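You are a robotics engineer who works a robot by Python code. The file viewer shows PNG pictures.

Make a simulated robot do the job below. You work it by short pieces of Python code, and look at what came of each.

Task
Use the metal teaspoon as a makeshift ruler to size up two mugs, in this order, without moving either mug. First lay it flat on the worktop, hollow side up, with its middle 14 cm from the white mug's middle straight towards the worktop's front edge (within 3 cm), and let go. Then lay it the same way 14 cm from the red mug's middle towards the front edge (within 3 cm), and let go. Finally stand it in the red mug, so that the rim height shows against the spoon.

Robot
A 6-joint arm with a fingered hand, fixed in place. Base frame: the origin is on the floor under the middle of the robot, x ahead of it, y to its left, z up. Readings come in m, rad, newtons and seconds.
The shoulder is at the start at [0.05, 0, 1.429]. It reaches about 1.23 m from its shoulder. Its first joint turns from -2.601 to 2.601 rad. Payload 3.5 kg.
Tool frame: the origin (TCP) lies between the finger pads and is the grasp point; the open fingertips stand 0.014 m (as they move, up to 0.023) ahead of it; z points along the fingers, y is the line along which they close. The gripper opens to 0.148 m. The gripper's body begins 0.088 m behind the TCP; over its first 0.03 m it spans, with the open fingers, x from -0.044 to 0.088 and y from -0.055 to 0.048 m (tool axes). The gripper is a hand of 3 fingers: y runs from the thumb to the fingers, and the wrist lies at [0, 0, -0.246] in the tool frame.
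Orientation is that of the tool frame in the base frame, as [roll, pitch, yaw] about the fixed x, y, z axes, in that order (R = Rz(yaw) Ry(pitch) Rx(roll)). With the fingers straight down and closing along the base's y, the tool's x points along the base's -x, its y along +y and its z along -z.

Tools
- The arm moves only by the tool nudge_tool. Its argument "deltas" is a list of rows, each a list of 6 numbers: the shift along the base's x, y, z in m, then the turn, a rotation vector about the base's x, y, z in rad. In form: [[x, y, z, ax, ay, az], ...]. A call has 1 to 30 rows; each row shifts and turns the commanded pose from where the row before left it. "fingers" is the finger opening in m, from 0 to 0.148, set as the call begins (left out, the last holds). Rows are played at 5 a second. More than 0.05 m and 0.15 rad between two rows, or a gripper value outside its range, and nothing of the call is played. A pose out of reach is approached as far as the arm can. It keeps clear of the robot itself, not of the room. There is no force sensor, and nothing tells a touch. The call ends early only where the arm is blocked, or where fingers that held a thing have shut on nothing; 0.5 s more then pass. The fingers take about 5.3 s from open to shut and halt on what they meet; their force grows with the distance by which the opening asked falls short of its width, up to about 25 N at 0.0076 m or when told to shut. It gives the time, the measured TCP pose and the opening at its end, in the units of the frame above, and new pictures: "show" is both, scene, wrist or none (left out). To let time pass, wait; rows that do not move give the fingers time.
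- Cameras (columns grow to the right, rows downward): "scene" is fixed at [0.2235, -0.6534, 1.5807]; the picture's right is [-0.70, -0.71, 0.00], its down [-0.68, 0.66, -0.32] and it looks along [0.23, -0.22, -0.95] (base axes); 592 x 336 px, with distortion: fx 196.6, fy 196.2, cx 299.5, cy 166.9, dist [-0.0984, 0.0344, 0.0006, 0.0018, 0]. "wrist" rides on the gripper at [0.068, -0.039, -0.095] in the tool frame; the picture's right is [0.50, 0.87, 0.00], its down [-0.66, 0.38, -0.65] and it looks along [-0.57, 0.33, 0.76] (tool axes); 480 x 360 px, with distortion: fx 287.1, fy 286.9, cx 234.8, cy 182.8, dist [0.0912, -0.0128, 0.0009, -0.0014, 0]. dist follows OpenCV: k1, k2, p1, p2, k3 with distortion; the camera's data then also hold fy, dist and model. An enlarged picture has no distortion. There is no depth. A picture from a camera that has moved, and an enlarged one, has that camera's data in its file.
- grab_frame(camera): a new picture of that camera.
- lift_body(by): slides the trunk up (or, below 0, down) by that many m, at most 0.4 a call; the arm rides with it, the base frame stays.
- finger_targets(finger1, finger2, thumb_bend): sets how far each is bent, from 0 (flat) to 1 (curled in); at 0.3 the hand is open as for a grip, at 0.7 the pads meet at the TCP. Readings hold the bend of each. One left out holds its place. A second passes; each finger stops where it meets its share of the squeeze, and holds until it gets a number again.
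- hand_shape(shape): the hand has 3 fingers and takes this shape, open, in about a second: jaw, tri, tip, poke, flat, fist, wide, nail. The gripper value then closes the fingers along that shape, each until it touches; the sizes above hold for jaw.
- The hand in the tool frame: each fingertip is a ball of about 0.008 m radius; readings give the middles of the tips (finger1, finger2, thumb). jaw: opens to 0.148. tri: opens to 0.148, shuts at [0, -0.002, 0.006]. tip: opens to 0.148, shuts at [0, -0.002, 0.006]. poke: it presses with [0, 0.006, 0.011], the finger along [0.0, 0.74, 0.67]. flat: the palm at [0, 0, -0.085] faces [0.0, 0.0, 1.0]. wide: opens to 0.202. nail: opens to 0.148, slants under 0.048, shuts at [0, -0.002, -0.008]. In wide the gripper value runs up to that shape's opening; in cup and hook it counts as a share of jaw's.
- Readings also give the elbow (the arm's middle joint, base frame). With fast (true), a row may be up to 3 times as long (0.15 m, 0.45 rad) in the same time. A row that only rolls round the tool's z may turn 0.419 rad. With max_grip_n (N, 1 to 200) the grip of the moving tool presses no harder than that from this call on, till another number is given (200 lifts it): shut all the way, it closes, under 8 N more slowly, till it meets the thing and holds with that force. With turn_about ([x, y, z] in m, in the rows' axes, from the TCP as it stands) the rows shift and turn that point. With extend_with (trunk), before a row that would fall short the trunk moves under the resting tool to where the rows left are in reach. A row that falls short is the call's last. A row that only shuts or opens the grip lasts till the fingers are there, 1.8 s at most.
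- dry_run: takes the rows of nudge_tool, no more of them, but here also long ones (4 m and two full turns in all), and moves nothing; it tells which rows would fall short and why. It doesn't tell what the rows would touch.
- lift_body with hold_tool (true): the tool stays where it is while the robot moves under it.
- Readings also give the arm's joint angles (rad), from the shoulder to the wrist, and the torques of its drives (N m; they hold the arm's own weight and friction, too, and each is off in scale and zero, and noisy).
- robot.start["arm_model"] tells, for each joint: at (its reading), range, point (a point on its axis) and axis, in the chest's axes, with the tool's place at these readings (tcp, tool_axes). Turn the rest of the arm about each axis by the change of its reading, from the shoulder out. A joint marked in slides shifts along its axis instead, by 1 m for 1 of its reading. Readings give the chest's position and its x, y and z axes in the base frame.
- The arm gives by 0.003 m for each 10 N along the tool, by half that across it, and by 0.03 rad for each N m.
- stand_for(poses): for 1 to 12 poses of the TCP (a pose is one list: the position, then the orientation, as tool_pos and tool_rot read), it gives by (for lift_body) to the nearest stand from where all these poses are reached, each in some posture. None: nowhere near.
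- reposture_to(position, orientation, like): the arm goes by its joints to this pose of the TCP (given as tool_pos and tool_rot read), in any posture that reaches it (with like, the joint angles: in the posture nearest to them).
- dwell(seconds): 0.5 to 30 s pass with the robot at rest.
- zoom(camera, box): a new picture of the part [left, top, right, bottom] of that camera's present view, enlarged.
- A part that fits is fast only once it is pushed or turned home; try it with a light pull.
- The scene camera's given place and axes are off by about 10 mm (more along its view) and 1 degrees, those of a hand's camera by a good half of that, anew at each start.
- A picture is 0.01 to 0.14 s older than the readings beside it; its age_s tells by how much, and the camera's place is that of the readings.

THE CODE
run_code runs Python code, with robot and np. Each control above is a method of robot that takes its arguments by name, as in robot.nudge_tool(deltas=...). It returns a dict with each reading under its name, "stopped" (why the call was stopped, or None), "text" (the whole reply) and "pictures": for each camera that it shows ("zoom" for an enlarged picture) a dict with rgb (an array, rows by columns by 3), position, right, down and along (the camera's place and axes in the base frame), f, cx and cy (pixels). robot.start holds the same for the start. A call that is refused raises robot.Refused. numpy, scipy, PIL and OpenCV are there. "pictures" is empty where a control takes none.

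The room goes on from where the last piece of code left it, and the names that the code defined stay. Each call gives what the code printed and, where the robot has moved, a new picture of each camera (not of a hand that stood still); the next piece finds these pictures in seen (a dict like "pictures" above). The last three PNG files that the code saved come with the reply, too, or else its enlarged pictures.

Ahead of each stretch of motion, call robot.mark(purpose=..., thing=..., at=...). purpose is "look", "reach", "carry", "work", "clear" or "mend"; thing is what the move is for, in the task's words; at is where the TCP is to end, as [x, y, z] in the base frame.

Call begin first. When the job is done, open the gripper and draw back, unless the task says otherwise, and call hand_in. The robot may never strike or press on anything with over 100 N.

Request:
begin()

```text
The code runs in /workdir/runs/start0.
t: 0.0
tool_pos: [-0.0855, -0.5549, 1.1842]
tool_rot: [-3.139, 0.0, -3.141]
finger_gap: 0.148
shape: jaw
bend: [0.3, 0.3, 0.3]
fingertips: [[0.0709, 0.0404, 0.0061], [-0.071, 0.0415, 0.0063], [-0.0005, -0.0822, 0.0064]]
joint angles: [1.81, 0.0, 0.066, 0.066, 0.0, -1.571, 2.902]
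joint torques: [-0.04, -0.12, 0.54, -0.31, 0.0, 0.03, 0.03]
elbow: [-0.0591, -0.4562, 1.4295]
trunk travel left (down, up): [-0.944, 0.026]
chest position: [0.001, -0.0005, 1.4285]
chest axes: [[1.0, 0.0, 0.0], [0.0, 1.0, 0.0], [0.0, 0.0, 1.0]]
at 0 s; pictures: scene, wrist
```

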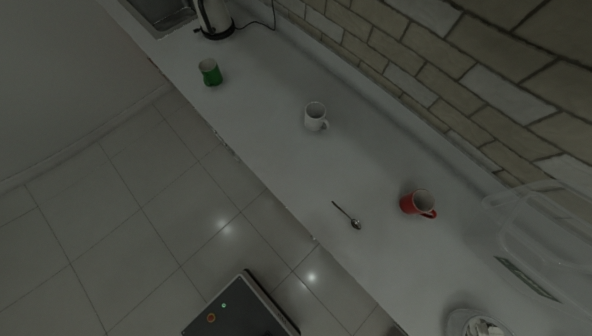

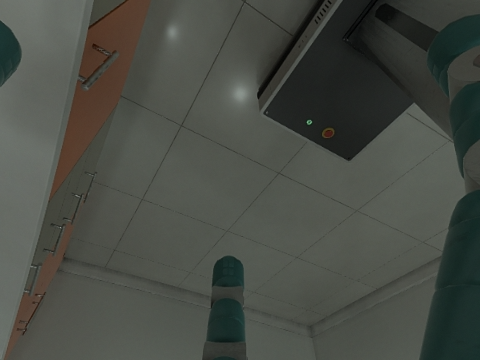

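```python
import json
print({k:v for k,v in robot.start.items() if k not in('pictures',)})
for k,p in robot.start['pictures'].items():
    print(k,{a:b for a,b in p.items() if a!='rgb'})
from PIL import Image
import cv2
def save(p,name,gain=1.8,s=1):
    im=np.clip(p['rgb'].astype(float)*gain,0,255).astype(np.uint8)
    if s!=1: im=cv2.resize(im,None,fx=s,fy=s,interpolation=cv2.INTER_CUBIC)
    Image.fromarray(im).save(name)
S0=robot.start['pictures']['scene']
save(S0,'scene.png',1.8,2.5)
z=robot.zoom(camera='scene',box=[315,185,385,245]); Zs=z['pictures']['zoom']; print({a:b for a,b in Zs.items() if a!='rgb'},Zs['rgb'].shape)
save(Zs,'zs.png')
```

```text
{'stopped': None, 'text': 't: 0.0\ntool_pos: [-0.0855, -0.5549, 1.1842]\ntool_rot: [-3.139, 0.0, -3.141]\nfinger_gap: 0.148\nshape: jaw\nbend: [0.3, 0.3, 0.3]\nfingertips: [[0.0709, 0.0404, 0.0061], [-0.071, 0.0415, 0.0063], [-0.0005, -0.0822, 0.0064]]\njoint angles: [1.81, 0.0, 0.066, 0.066, 0.0, -1.571, 2.902]\njoint torques: [-0.04, -0.12, 0.54, -0.31, 0.0, 0.03, 0.03]\nelbow: [-0.0591, -0.4562, 1.4295]\ntrunk travel left (down, up): [-0.944, 0.026]\nchest position: [0.001, -0.0005, 1.4285]\nchest axes: [[1.0, 0.0, 0.0], [0.0, 1.0, 0.0], [0.0, 0.0, 1.0]]', 't': 0.0, 'tool_pos': [-0.0855, -0.5549, 1.1842], 'tool_rot': [-3.139, 0.0, -3.141], 'finger_gap': 0.148, 'shape': 'jaw', 'bend': [0.3, 0.3, 0.3], 'fingertips': [[0.0709, 0.0404, 0.0061], [-0.071, 0.0415, 0.0063], [-0.0005, -0.0822, 0.0064]], 'joint angles': [1.81, 0.0, 0.066, 0.066, 0.0, -1.571, 2.902], 'joint torques': [-0.04, -0.12, 0.54, -0.31, 0.0, 0.03, 0.03], 'elbow': [-0.0591, -0.4562, 1.4295], 'trunk travel left (down, up)': [-0.944, 0.026], 'chest position': [0.001, -0.0005, 1.4285], 'chest axes': [[1.0, 0.0, 0.0], [0.0, 1.0, 0.0], [0.0, 0.0, 1.0]], 'arm_model':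 {'at': [1.80956, 0.0, 0.06562, 0.06562, 0.0, -1.5708, 2.90283], 'range': [[-2.56563, 2.56563], [0.0, 0.0], [0.0, 0.27925], [0.0, 0.27925], [-2.86234, 2.86234], [-2.00713, 2.00713], [-3.00197, 3.00197]], 'point': [[0.0501, 0.0001, -0.1099], [0.0501, 0.0001, 0.0001], [-0.0411, -0.3746, 0.0001], [-0.0614, -0.4578, 0.0001], [-0.0614, -0.4578, 0.0001], [-0.085, -0.555, 0.0001], [-0.085, -0.555, -0.0649]], 'axis': [[0.0, 0.0, -1.0], [0.0, 0.0, 0.0], [-0.2364, -0.9717, 0.0001], [-0.2364, -0.9717, 0.0001], [-0.2364, -0.9717, 0.0001], [-0.9717, 0.2364, 0.0], [-0.0001, 0.0, -1.0]], 'slides': [False, False, True, True, False, False, False], 'tcp': [-0.085, -0.555, -0.2456], 'tool_axes': [[-1.0, -0.0001, 0.0001], [0.0, 1.0, 0.0], [-0.0001, 0.0, -1.0]]}}
scene {'position': array([ 0.2235, -0.6534,  1.5807]), 'right': array([-0.6993, -0.7149,  0.    ]), 'down': array([-0.6776,  0.6628, -0.3186]), 'along': array([ 0.2278, -0.2228, -0.9479]), 'f': 196.6, 'cx': 299.5, 'cy': 166.9, 'fy': 196.2, 'dist': array([-0.0984,  0.0344,  0.0006,  0.0018,  0.    ]), 'model': 'radial', 'age_s': 0.102}
wrist {'position': array([-0.1518, -0.5918,  1.2781]), 'right': array([-5.008e-01,  8.655e-01,  1.000e-04]), 'down': array([0.6548, 0.3789, 0.654 ]), 'along': array([ 0.566 ,  0.3276, -0.7565]), 'f': 287.1, 'cx': 234.8, 'cy': 182.8, 'fy': 286.9, 'dist': array([ 0.0912, -0.0128,  0.0009, -0.0014,  0.    ]), 'model': 'radial', 'age_s': 0.024}
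{'position': array([ 0.2235, -0.6534,  1.5807]), 'right': array([-0.6993, -0.7149,  0.    ]), 'down': array([-0.6776,  0.6628, -0.3186]), 'along': array([ 0.2278, -0.2228, -0.9479]), 'f': 1052.7, 'cx': 18.9, 'cy': -97.3, 'age_s': 0.102} (335, 592, 3)
at 0 s; pictures: scene.png, zs.png
```

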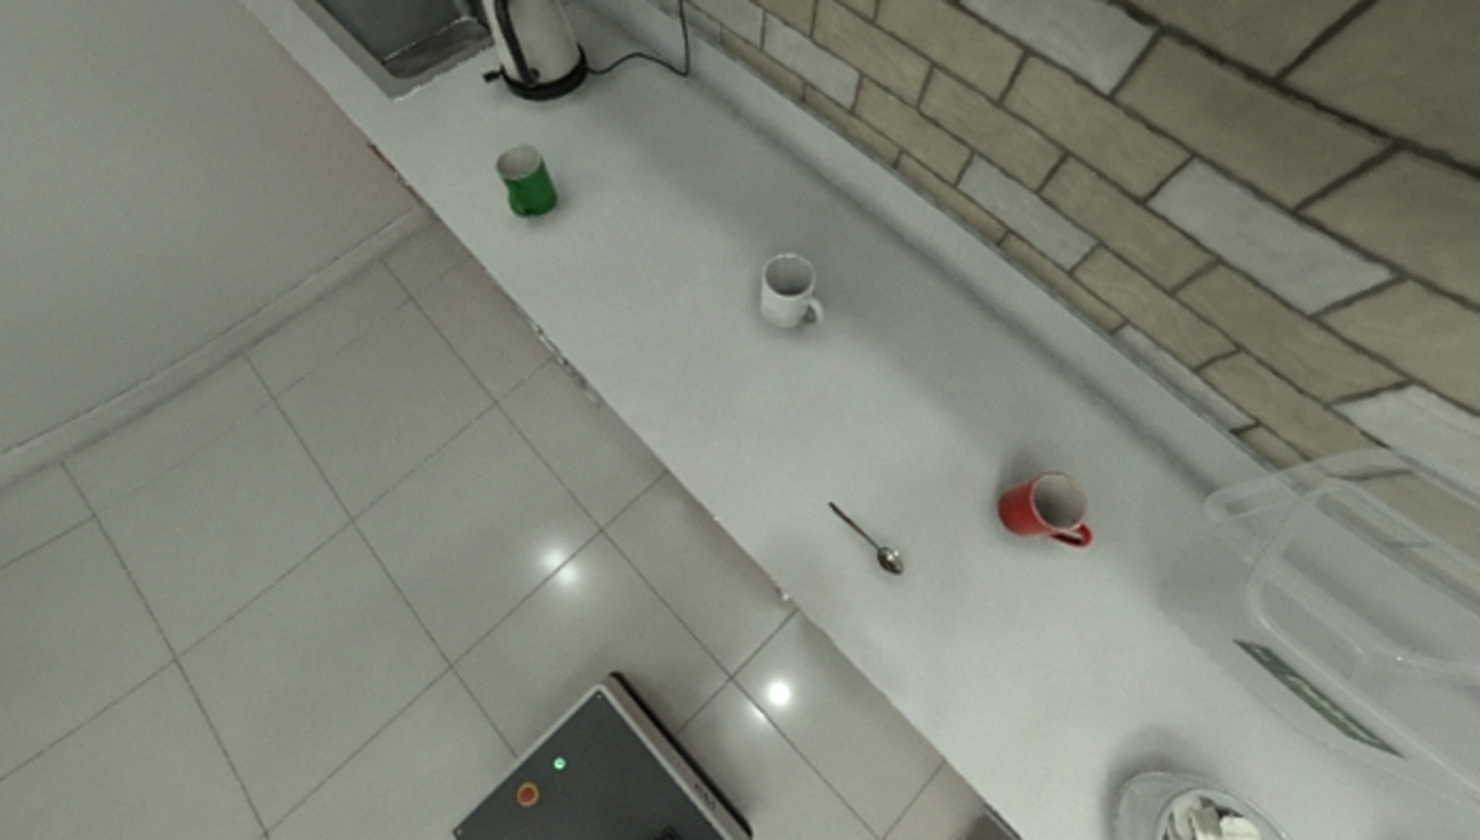

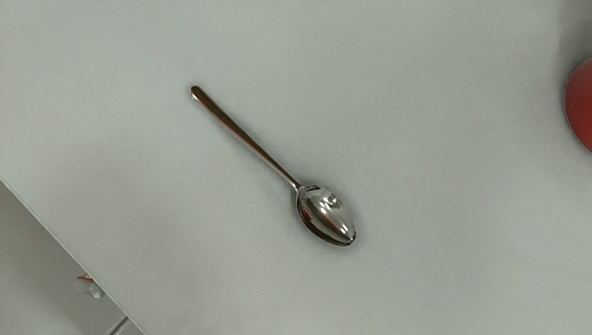

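```python
def zoom(cam,box,name=None,gain=1.8,s=2):
    p=robot.zoom(camera=cam,box=box)['pictures']['zoom']
    if name: save(p,name,gain,s)
    print(name,p['rgb'].shape,p['f'],p['cx'],p['cy'])
    return p
Zw=zoom('scene',[280,90,355,145],'zw.png')
Zr=zoom('scene',[380,175,455,230],'zr.png')
W0=robot.start['pictures']['wrist']
save(W0,'w0.png',1.8,2.5)
```

```text
zw.png (335, 592, 3) 1158.9 187.6 464.4
zr.png (335, 592, 3) 1124.0 -406.3 -47.0
at 0 s; pictures: zw.png, zr.png, w0.png
```

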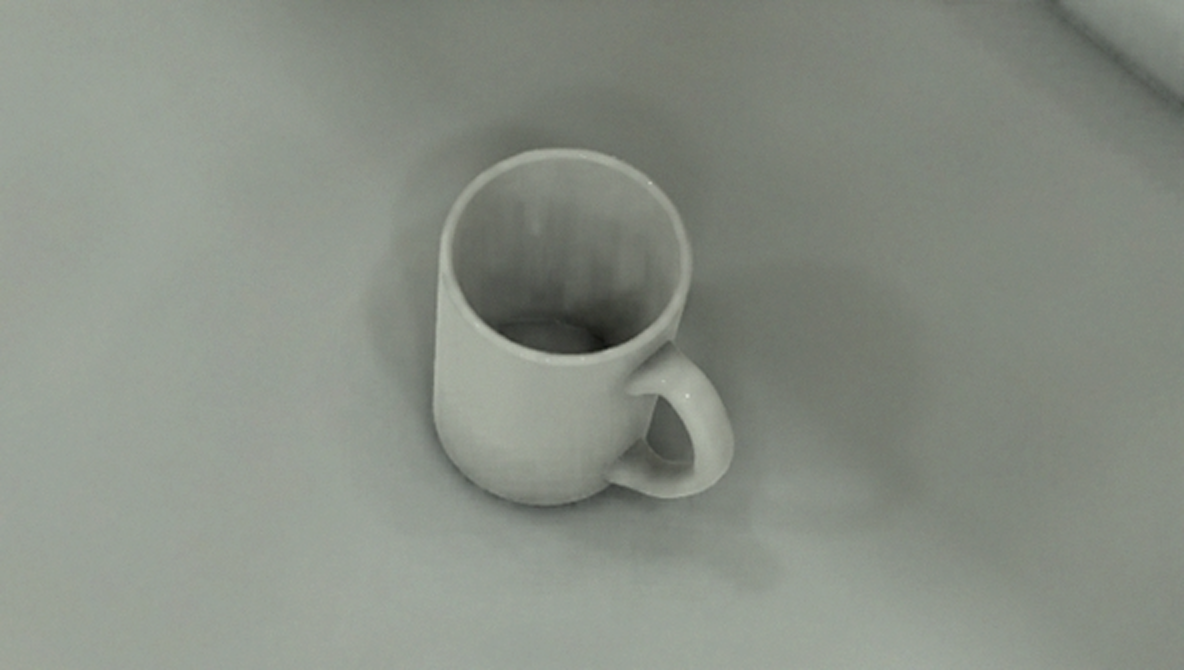

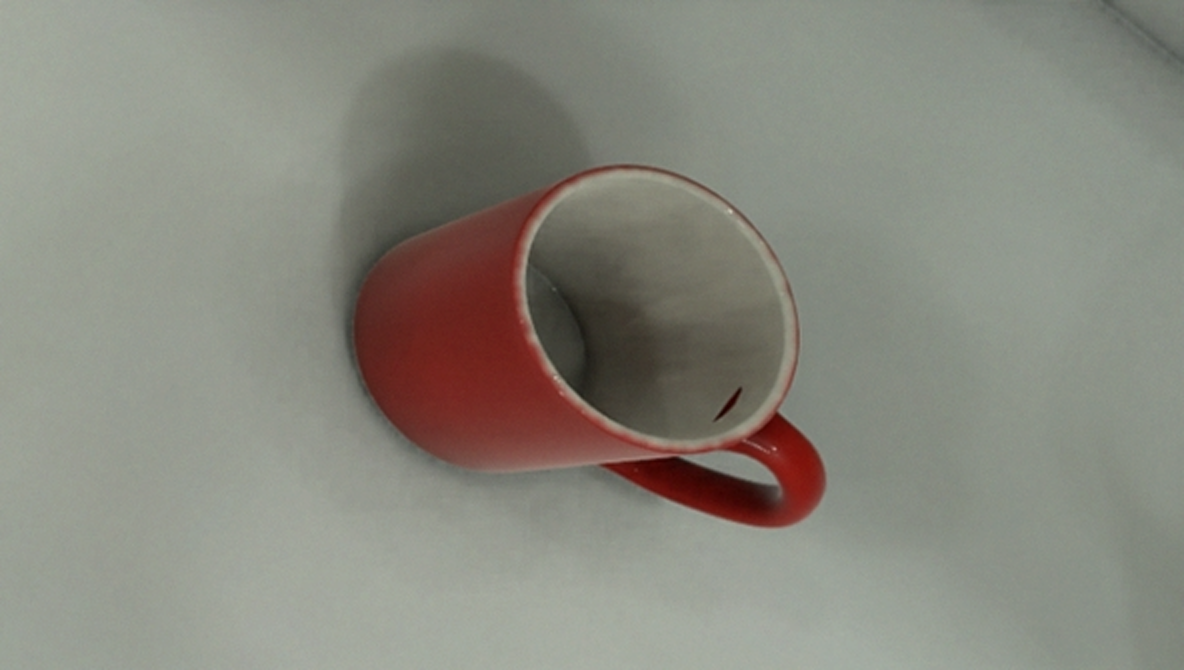

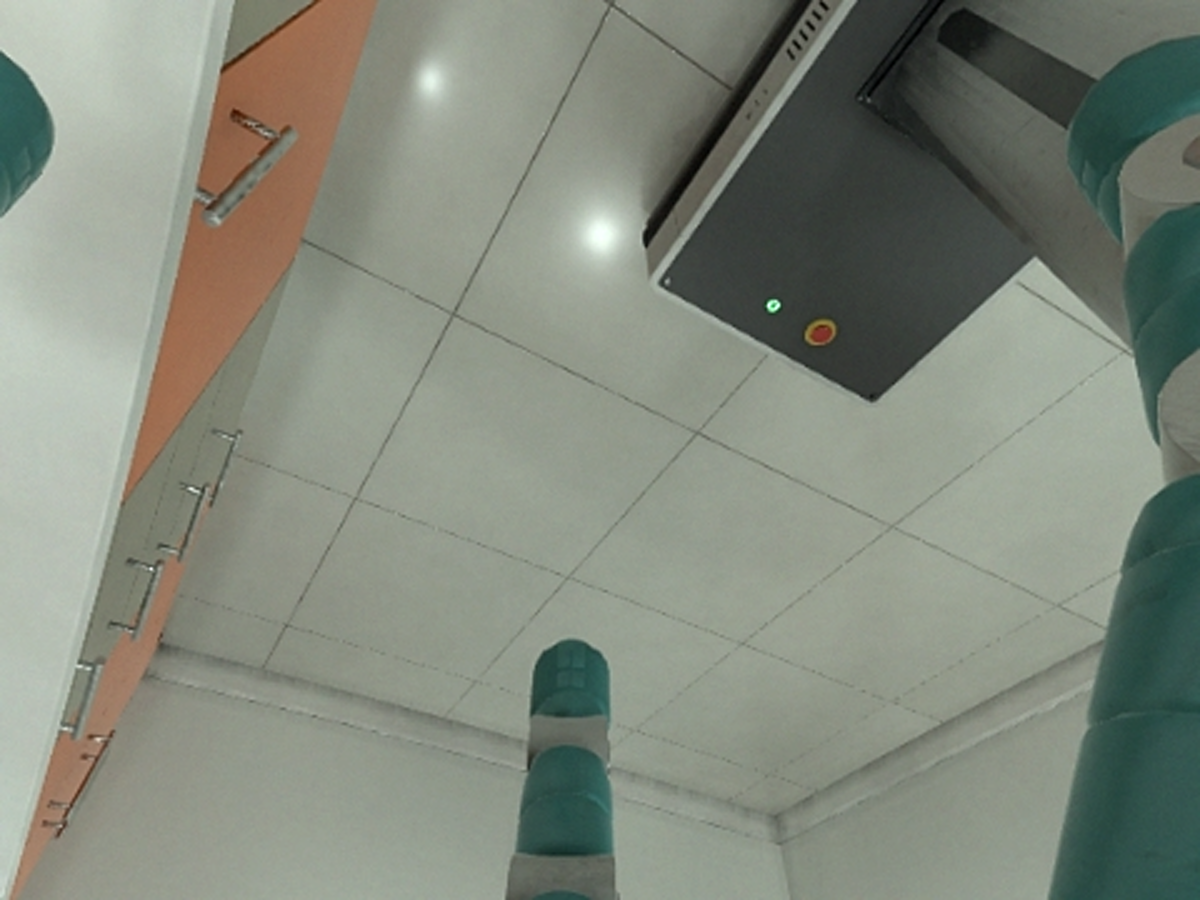

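```python
from scipy.spatial.transform import Rotation as Rot
from scipy.optimize import least_squares
np.set_printoptions(precision=4,suppress=True,linewidth=150)
def ray(p,u,v):
    K=np.array([[p['f'],0,p['cx']],[0,p.get('fy',p['f']),p['cy']],[0,0,1.]])
    d=p.get('dist',None)
    if d is None: x,y=(u-p['cx'])/p['f'],(v-p['cy'])/p.get('fy',p['f'])
    else: x,y=cv2.undistortPointsIter(np.array([[[u,v]]],float),K,np.array(d,float),None,None,(3,100,1e-9))[0,0]
    r=x*np.array(p['right'])+y*np.array(p['down'])+np.array(p['along'])
    return np.array(p['position']),r/np.linalg.norm(r)
def onz(p,u,v,z):
    o,r=ray(p,u,v); return o+r*(z-o[2])/r[2]
def proj(p,X):
    X=np.atleast_2d(X)-np.array(p['position'])
    c=np.stack([X@np.array(p['right']),X@np.array(p['down']),X@np.array(p['along'])],1)
    K=np.array([[p['f'],0,p['cx']],[0,p.get('fy',p['f']),p['cy']],[0,0,1.]])
    d=np.array(p.get('dist',np.zeros(5)),float)
    return cv2.projectPoints(c,np.zeros(3),np.zeros(3),K,d)[0][:,0]
def sc(u,v,s): return ((u+.5)/s-.5,(v+.5)/s-.5)
for z in (0.8,0.85,0.9,0.95):
    print('z',z)
    print(' edge scene',[onz(S0,*sc(u,v,2.5),z)[:2] for u,v in[(440,222),(667,468),(800,610),(945,760)]])
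    print(' edge wrist',[onz(W0,*sc(u,v,2.5),z)[:2] for u,v in[(213,10),(153,290),(95,540),(10,850)]])
    a,b=onz(Zs,193,88,z),onz(Zs,352,243,z)
    print(' spoon',a,b,np.linalg.norm(a-b))
    print(' white base',onz(Zw,*sc(545,410,2),z),' red',onz(Zr,*sc(475,350,2),z))
```

```text
z 0.8
 edge scene [array([ 1.1618, -0.6793]), array([ 0.4436, -0.6808]), array([ 0.1406, -0.678 ]), array([-0.1473, -0.6765])]
 edge wrist [array([ 0.0256, -0.7284]), array([ 0.2238, -0.7314]), array([ 0.5242, -0.7325]), array([ 1.2924, -0.7381])]
 spoon [ 0.218  -0.8279  0.8   ] [ 0.0656 -0.8278  0.8   ] 0.15233724985450098
 white base [ 0.5161 -1.0306  0.8   ]  red [-0.0131 -1.0406  0.8   ]
z 0.85
 edge scene [array([ 1.1017, -0.6777]), array([ 0.4295, -0.679 ]), array([ 0.1459, -0.6764]), array([-0.1236, -0.675 ])]
 edge wrist [array([ 0.007 , -0.7141]), array([ 0.1845, -0.7168]), array([ 0.4535, -0.7178]), array([ 1.1414, -0.7228])]
 spoon [ 0.2183 -0.8167  0.85  ] [ 0.0757 -0.8166  0.85  ] 0.1425807973212295
 white base [ 0.4974 -1.0065  0.85  ]  red [ 0.0021 -1.0158  0.85  ]
z 0.9
 edge scene [array([ 1.0416, -0.676 ]), array([ 0.4154, -0.6773]), array([ 0.1512, -0.6749]), array([-0.0998, -0.6735])]
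 edge wrist [array([-0.0115, -0.6998]), array([ 0.1452, -0.7022]), array([ 0.3828, -0.703 ]), array([ 0.9904, -0.7075])]
 spoon [ 0.2187 -0.8055  0.9   ] [ 0.0858 -0.8055  0.9   ] 0.13282434478795802
 white base [ 0.4786 -0.9823  0.9   ]  red [ 0.0172 -0.991   0.9   ]
z 0.95
 edge scene [array([ 0.9815, -0.6743]), array([ 0.4013, -0.6755]), array([ 0.1566, -0.6733]), array([-0.0761, -0.6721])]
 edge wrist [array([-0.0301, -0.6855]), array([ 0.106 , -0.6876]), array([ 0.3121, -0.6883]), array([ 0.8393, -0.6922])]
 spoon [ 0.219  -0.7943  0.95  ] [ 0.096  -0.7943  0.95  ] 0.12306789225468653
 white base [ 0.4599 -0.9581  0.95  ]  red [ 0.0324 -0.9662  0.95  ]
at 0 s; pictures: none, as the robot has not moved
```

```python
p0=np.array(robot.start['tool_pos'])
for rows in ([[0.245,-0.245,-0.12,0,0,0]],
             [[0.245,-0.245,-0.12,0,0,3.14]],
             [[0.245,-0.245,0,0,0,3.14]],
             [[0.245,-0.245,0,0,0,3.14],[0,0,-0.02,0,0,0],[0,0,-0.02,0,0,0],[0,0,-0.02,0,0,0],[0,0,-0.02,0,0,0],[0,0,-0.02,0,0,0],[0,0,-0.2,0,0,0]]):
    try: print(robot.dry_run(deltas=rows)['text'],'\n')
    except Exception as e: print('ERR',e)
print(robot.stand_for(poses=[[0.16,-0.8,0.92,np.pi,0,0]])['text'])
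print(robot.stand_for(poses=[[0.16,-0.8,0.92,np.pi,0,0],[0.16,-0.8,1.0,np.pi,0,0]])['text'])
```

```text
would fall short: row 1 (row 1: the arm can't take that pose from this posture; short by 0.363 m and 0.0 rad; no clear posture reaches the last pose from here; with extend_with the robot looks for a place from which the rows are in reach)
fingertips at the last pose, as now bent (base frame): [[0.089, -0.759, 1.058], [0.231, -0.759, 1.058], [0.16, -0.882, 1.058]] 

would fall short: row 1 (row 1: the arm can't take that pose from this posture; short by 0.361 m and 3.089 rad; no clear posture reaches the last pose from here; with extend_with the robot looks for a place from which the rows are in reach)
fingertips at the last pose, as now bent (base frame): [[0.231, -0.841, 1.058], [0.089, -0.841, 1.058], [0.16, -0.718, 1.058]] 

every row is in reach
fingertips at the last pose, as now bent (base frame): [[0.231, -0.841, 1.178], [0.089, -0.841, 1.178], [0.16, -0.718, 1.178]] 

would fall short: row 2, 3, 4, 5, 6, 7 (row 2: the arm can't take that pose from this posture; short by 0.02 m and 0.0 rad; the last pose is in reach with the trunk moved by -0.3 m; with extend_with the robot looks for a place from which the rows are in reach)
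fingertips at the last pose, as now bent (base frame): [[0.231, -0.841, 0.878], [0.089, -0.841, 0.878], [0.16, -0.718, 0.878]] 

by: None
by: None
at 0 s; pictures: scene, wrist
```

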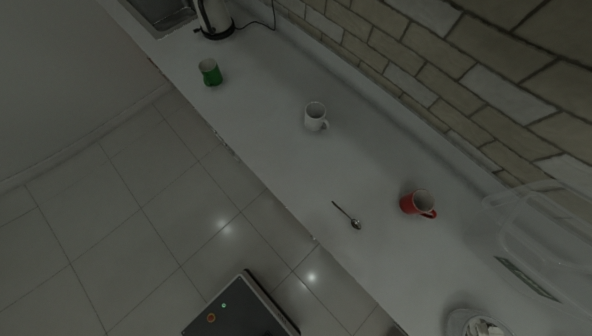

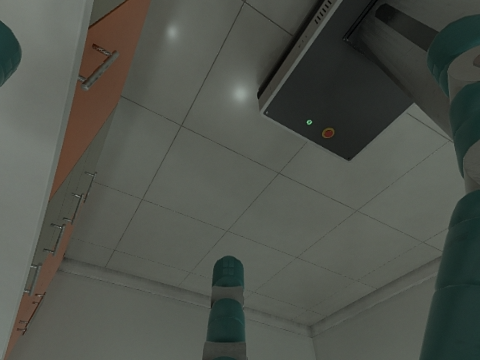

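```python
for rows in ([[0.245,-0.245,0,0,0,3.14],[0,0,-0.002,0,0,0],[0,0,-0.002,0,0,0],[0,0,-0.002,0,0,0],[0,0,-0.002,0,0,0],[0,0,-0.002,0,0,0],[0,0,-0.002,0,0,0]],
             [[0.245,-0.245,0,0,0,3.14],[0.33,-0.04,0,0,0,0],[-0.46,0,0,0,0,0],[0,0,0,0,0,-1.57],[0,-0.14,0.123,-1.047,0,0]],
             [[0.245,-0.245,0,0,0,0]],
             ):
    try: print(robot.dry_run(deltas=rows)['text'],'\n')
    except Exception as e: print('ERR',e)
import inspect
print([m for m in dir(robot) if not m.startswith('_')])
Zs2=zoom('scene',[325,195,370,235],'zs2.png',1.8,2.5)
```

```text
would fall short: row 3, 4, 5, 6, 7 (row 3: the arm can't take that pose from this posture; short by 0.004 m and 0.0 rad; no clear posture reaches the last pose from here; with extend_with the robot looks for a place from which the rows are in reach)
fingertips at the last pose, as now bent (base frame): [[0.231, -0.841, 1.166], [0.089, -0.841, 1.166], [0.16, -0.718, 1.166]] 

would fall short: row 5 (row 5: the arm can't take that pose from this posture; short by 0.185 m and 1.03 rad; another posture of the arm reaches the last pose; with extend_with the robot looks for a place from which the rows are in reach)
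fingertips at the last pose, as now bent (base frame): [[-0.011, -1.021, 1.365], [-0.011, -0.95, 1.242], [0.112, -0.985, 1.304]] 

would fall short: row 1 (row 1: joint 6 at its end (1 is at the shoulder); short by 0.261 m and 0.017 rad; another posture of the arm reaches the last pose; with extend_with the robot looks for a place from which the rows are in reach)
fingertips at the last pose, as now bent (base frame): [[0.089, -0.759, 1.178], [0.231, -0.759, 1.178], [0.16, -0.882, 1.178]] 

['Refused', 'start']
zs2.png (335, 592, 3) 1584.6 -97.3 -227.4
at 0 s; pictures: scene, wrist, zs2.png
```

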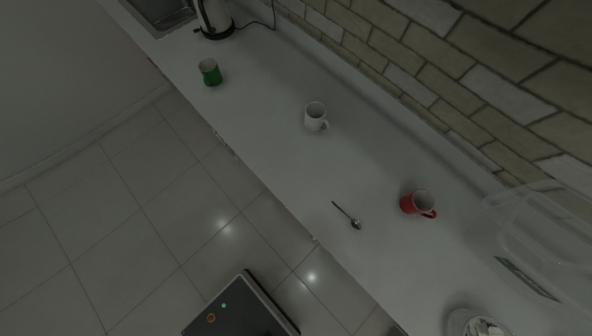

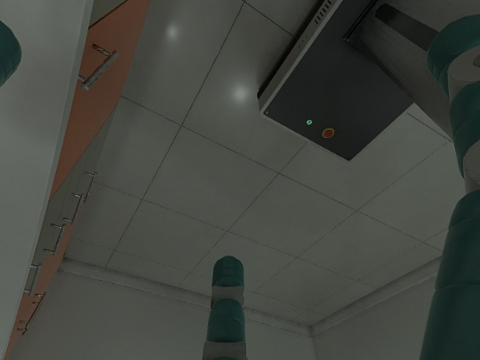

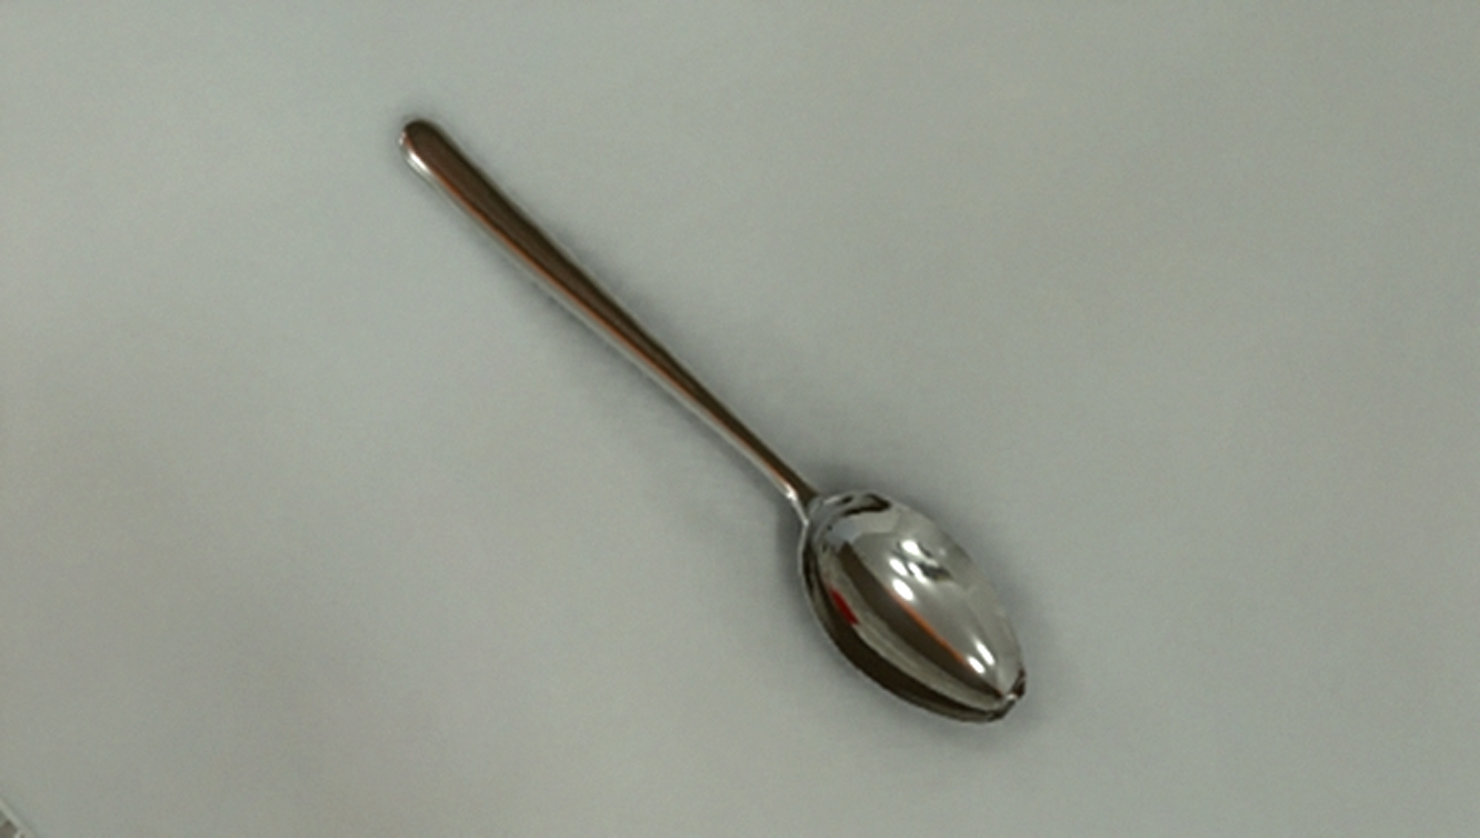

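```python
def rows_to(d,rv=(0,0,0),n=None,step=0.03,ang=0.14):
    d=np.array(d,float); rv=np.array(rv,float)
    m=max(np.linalg.norm(d)/step,np.linalg.norm(rv)/ang)
    if m<=1: w=np.array([1.])
    else:
        k=int(np.ceil(m))
        w=np.array([0.5]+[1.]*(k-1)+[0.5]) if k<5 else np.array([.33,.67]+[1.]*(k-2)+[.67,.33])
    w=w/w.sum()
    return [list(np.r_[d,rv]*a) for a in w]
def rd(r):
    print({k:r.get(k) for k in('stopped','t','tool_pos','tool_rot','finger_gap','bend','fingertips','joint angles','joint torques','chest position')})
robot.mark(purpose='reach',thing='metal teaspoon',at=[0.165,-0.805,0.91])
r=robot.hand_shape(shape='nail'); rd(r)
r=robot.nudge_tool(deltas=rows_to([0.25,-0.25,0],[0,0,np.pi],ang=0.148),fingers=0.03,show='both'); rd(r)
S1,W1=r['pictures']['scene'],r['pictures']['wrist']; R1=r
save(S1,'s1.png',1.8,2.5); save(W1,'w1.png',1.8,2.5)
```

```text
{'stopped': None, 't': 0.9, 'tool_pos': [-0.0855, -0.5549, 1.1842], 'tool_rot': [-3.139, 0.0, -3.141], 'finger_gap': 0.148, 'bend': [0.3, 0.3, 0.3], 'fingertips': [[0.0709, 0.0404, 0.0061], [-0.071, 0.0415, 0.0063], [-0.0005, -0.0822, 0.0064]], 'joint angles': [1.81, 0.0, 0.066, 0.066, 0.0, -1.571, 2.902], 'joint torques': [0.25, -0.12, 0.44, 0.18, 0.0, 0.01, 0.02], 'chest position': [0.001, -0.0005, 1.4285]}
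{'stopped': None, 't': 6.1, 'tool_pos': [0.1657, -0.8063, 1.1836], 'tool_rot': [3.139, 0.001, 0.002], 'finger_gap': 0.0295, 'bend': [0.67, 0.67, 0.55], 'fingertips': [[0.0198, 0.012, -0.0078], [-0.0192, 0.0115, -0.0082], [0.0006, -0.0231, -0.0077]], 'joint angles': [1.428, 0.0, 0.187, 0.187, -0.002, -1.567, 0.141], 'joint torques': [0.27, -0.11, 0.6, 0.2, 0.07, 0.0, 0.02], 'chest position': [0.0012, -0.0007, 1.4285]}
at 6 s; pictures: scene, wrist, s1.png, w1.png
```

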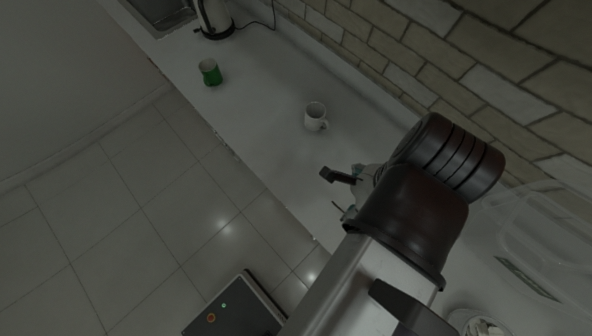

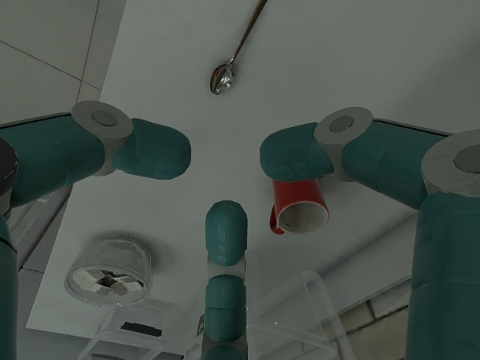

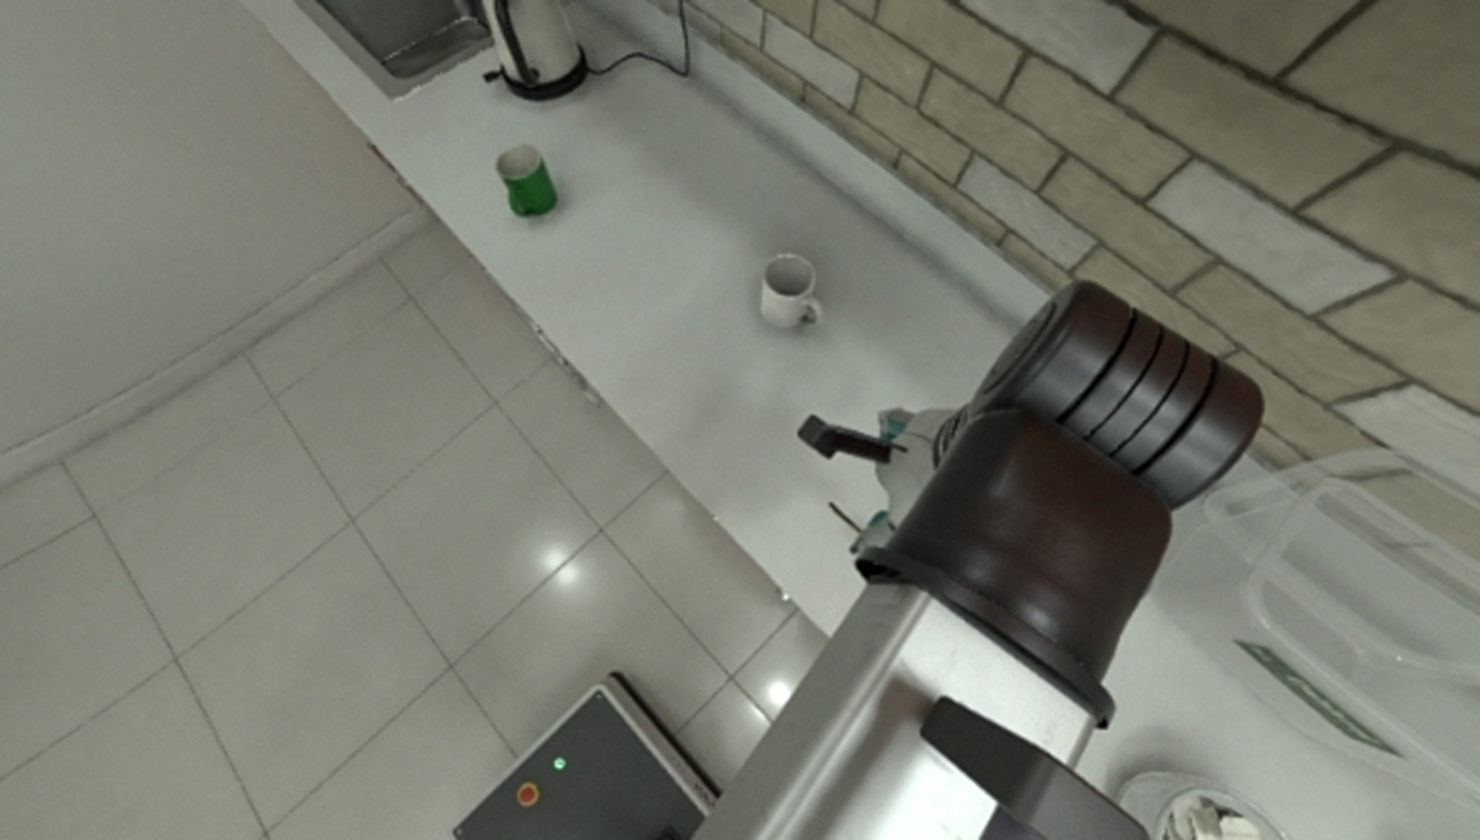

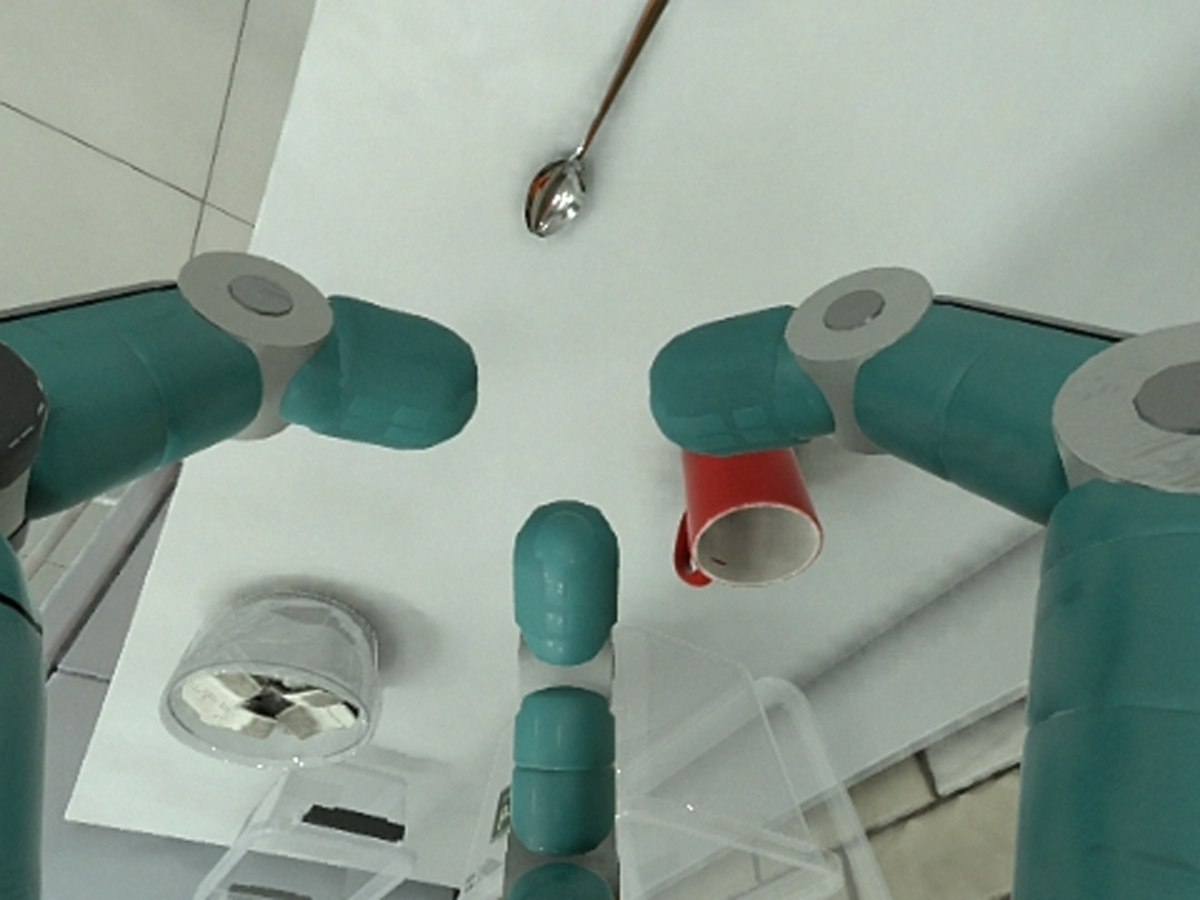

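```python
W1s=zoom('wrist',[170,0,310,105],'w1s.png',1.8,2.5)
W1r=zoom('wrist',[245,160,355,242],'w1r.png',1.8,2.5)
W1f=zoom('wrist',[130,110,330,260],'w1f.png',1.8,2.5)
print({a:b for a,b in W1.items() if a!='rgb'})
def tri(obs):
    A=np.zeros((3,3));b=np.zeros(3)
    for p,u,v in obs:
        o,r=ray(p,u,v);M=np.eye(3)-np.outer(r,r);A+=M;b+=M@o
    X=np.linalg.solve(A,b)
    return X,[round(float(np.linalg.norm(np.cross(X-ray(*o)[0],ray(*o)[1]))),4) for o in obs]
print(tri([(Zs2,*sc(1015,706,2.5)),(W1,*sc(538,236,2.5))]))
print(tri([(Zr,*sc(657,308,2)),(W1,*sc(757,544,2.5))]))
```

```text
w1s.png (358, 480, 3) 995.5 221.9 616.1
w1r.png (358, 480, 3) 1259.3 -42.5 99.7
w1f.png (358, 480, 3) 689.5 250.8 174.1
{'position': array([ 0.2339, -0.7662,  1.2784]), 'right': array([ 0.4987, -0.8668,  0.0019]), 'down': array([-0.6557, -0.3758,  0.6549]), 'along': array([-0.567 , -0.3278, -0.7557]), 'f': 287.1, 'cx': 234.8, 'cy': 182.8, 'fy': 286.9, 'dist': array([ 0.0912, -0.0128,  0.0009, -0.0014,  0.    ]), 'model': 'radial', 'age_s': 0.026}
(array([ 0.0851, -0.8144,  0.9127]), [0.0107, 0.0107])
(array([ 0.0315, -0.9778,  1.0217]), [0.0066, 0.0066])
at 6 s; pictures: w1s.png, w1r.png, w1f.png
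```

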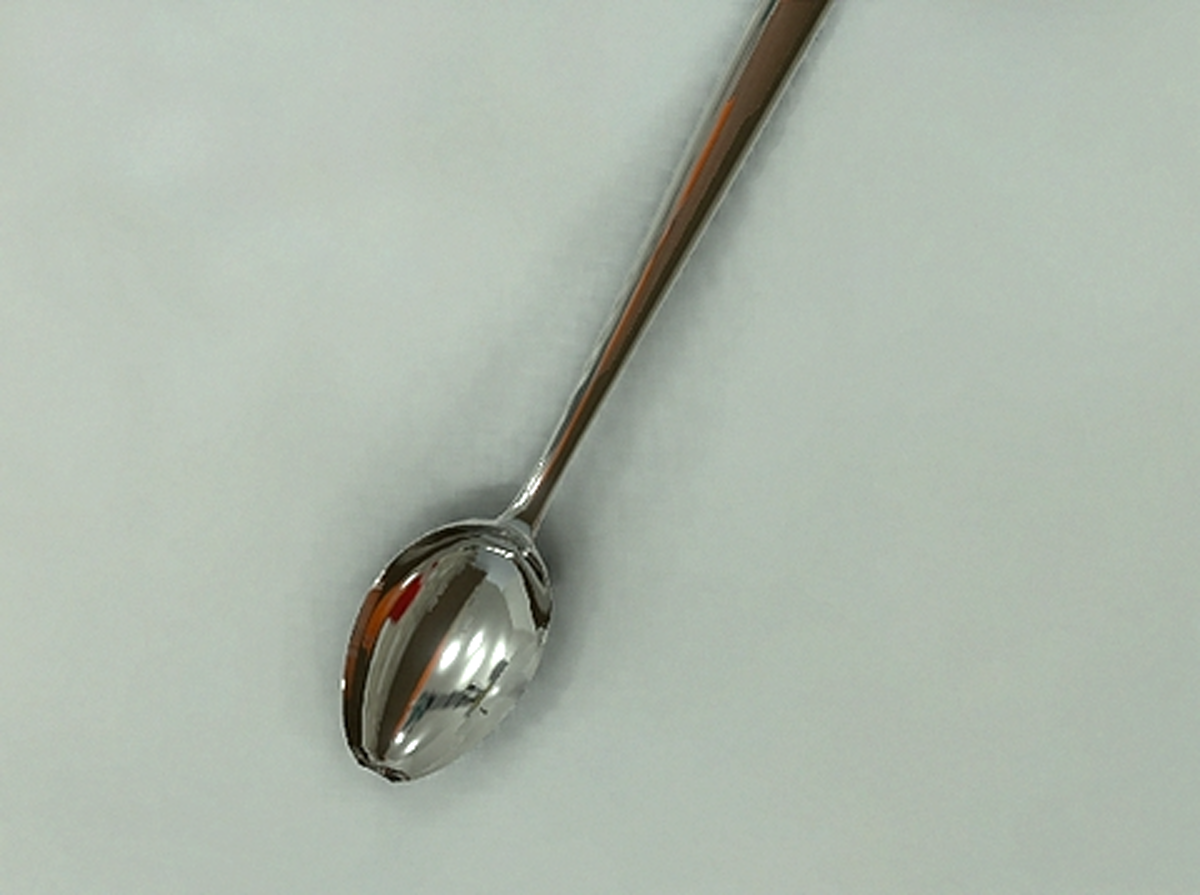

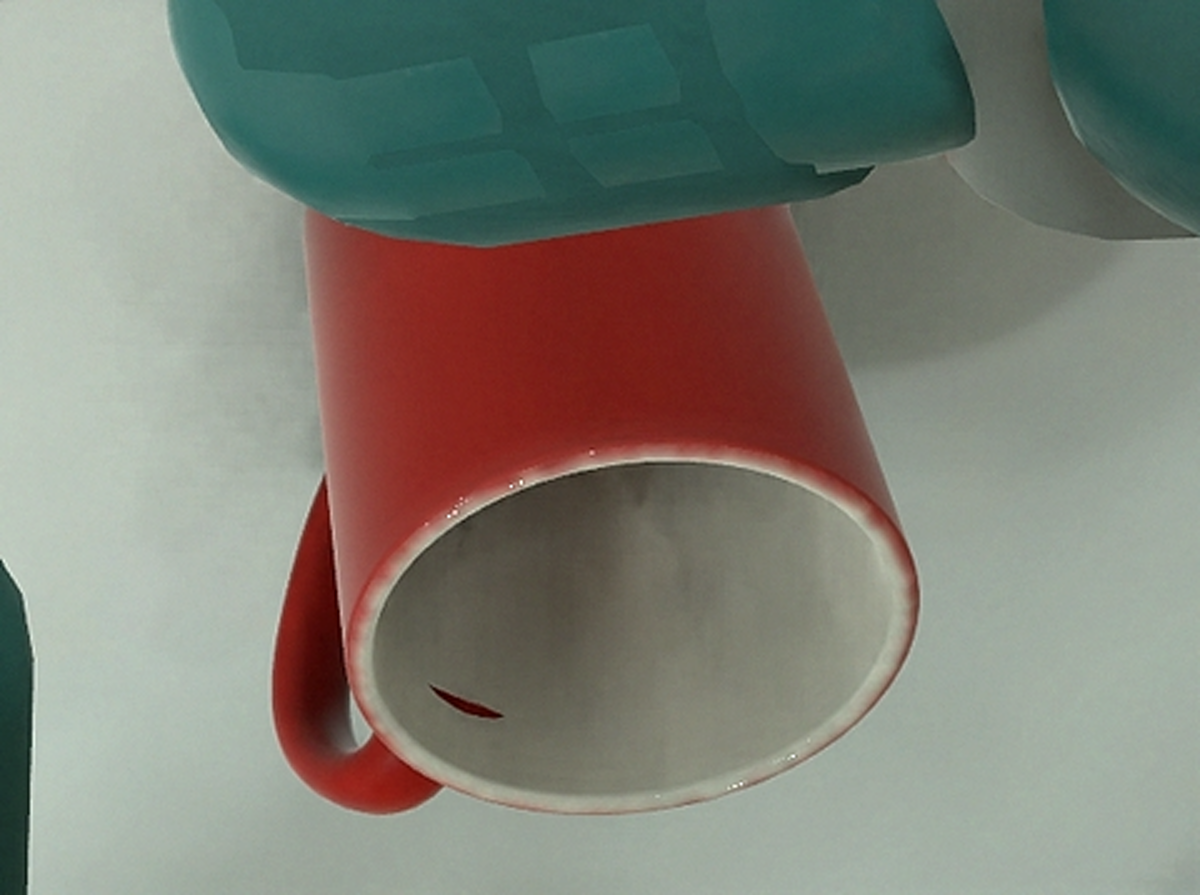

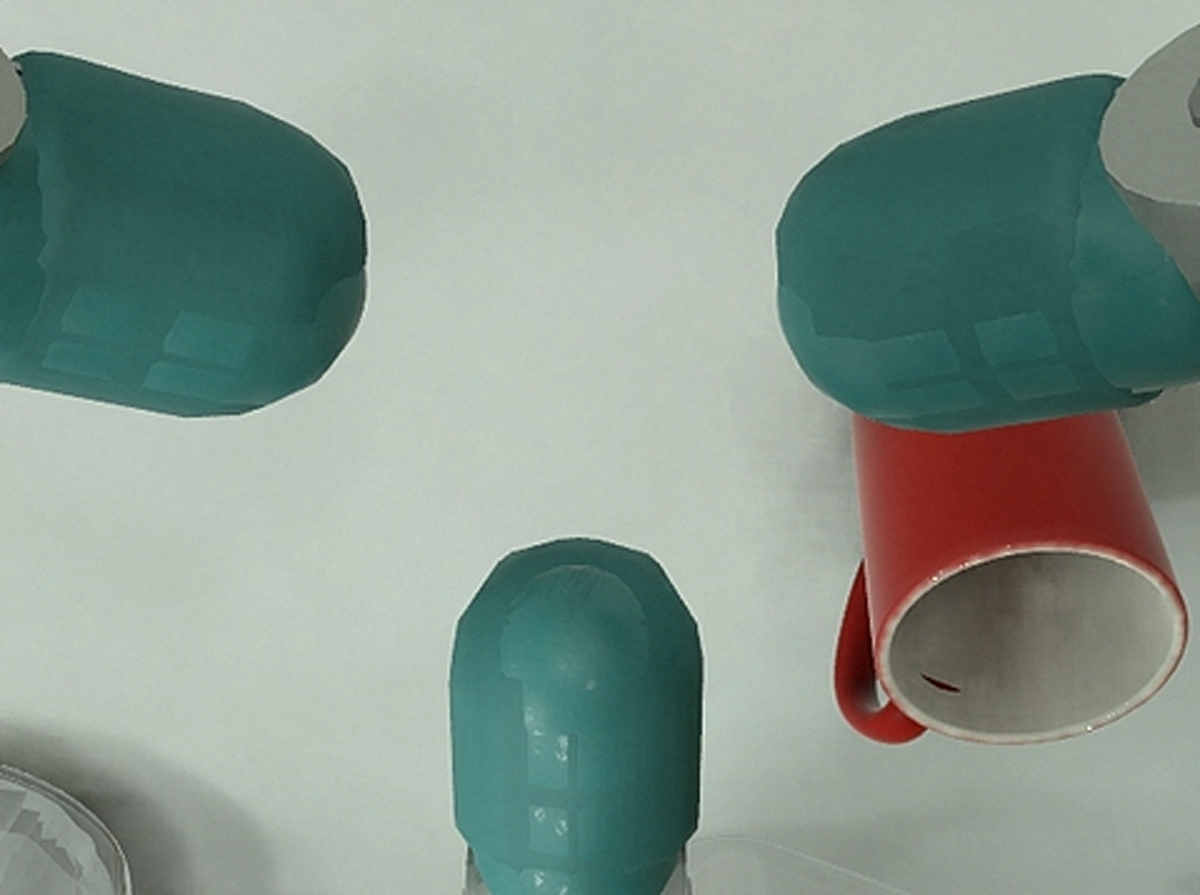

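```python
def tipsW(r):
    R=Rot.from_euler('xyz',r['tool_rot']).as_matrix()
    return np.array(r['fingertips'])@R.T+np.array(r['tool_pos'])
print('tips predicted in w1f x2.5',(proj(W1f,tipsW(R1))+.5)*2.5-.5, [689.5*2.5*0.008/np.linalg.norm(t-W1f['position']) for t in tipsW(R1)])
r=robot.lift_body(by=-0.195); rd(r); R2=r
W2=robot.grab_frame(camera='wrist')['pictures']['wrist']; save(W2,'w2.png',1.8,2.5)
S2z=zoom('scene',[310,170,400,240],'s2z.png',1.8,2.5)
```

```text
tips predicted in w1f x2.5 [[953.3835 346.9016]
 [640.906  697.483 ]
 [326.6052 336.2952]] [np.float64(122.77949670350682), np.float64(103.39324208041266), np.float64(123.53823446686621)]
{'stopped': None, 't': 8.6, 'tool_pos': [0.1659, -0.8066, 0.9887], 'tool_rot': [3.137, 0.0, 0.0], 'finger_gap': 0.0295, 'bend': [0.67, 0.67, 0.55], 'fingertips': [[0.0198, 0.012, -0.0078], [-0.0192, 0.0115, -0.0082], [0.0006, -0.0231, -0.0077]], 'joint angles': [1.428, 0.0, 0.187, 0.187, 0.0, -1.566, 0.143], 'joint torques': [0.31, -0.15, 0.31, 0.09, 0.03, -0.04, 0.02], 'chest position': [-0.0012, 0.0003, 1.2335]}
s2z.png (335, 592, 3) 905.8 32.6 -14.3
at 9 s; pictures: scene, wrist, w2.png, s2z.png
```

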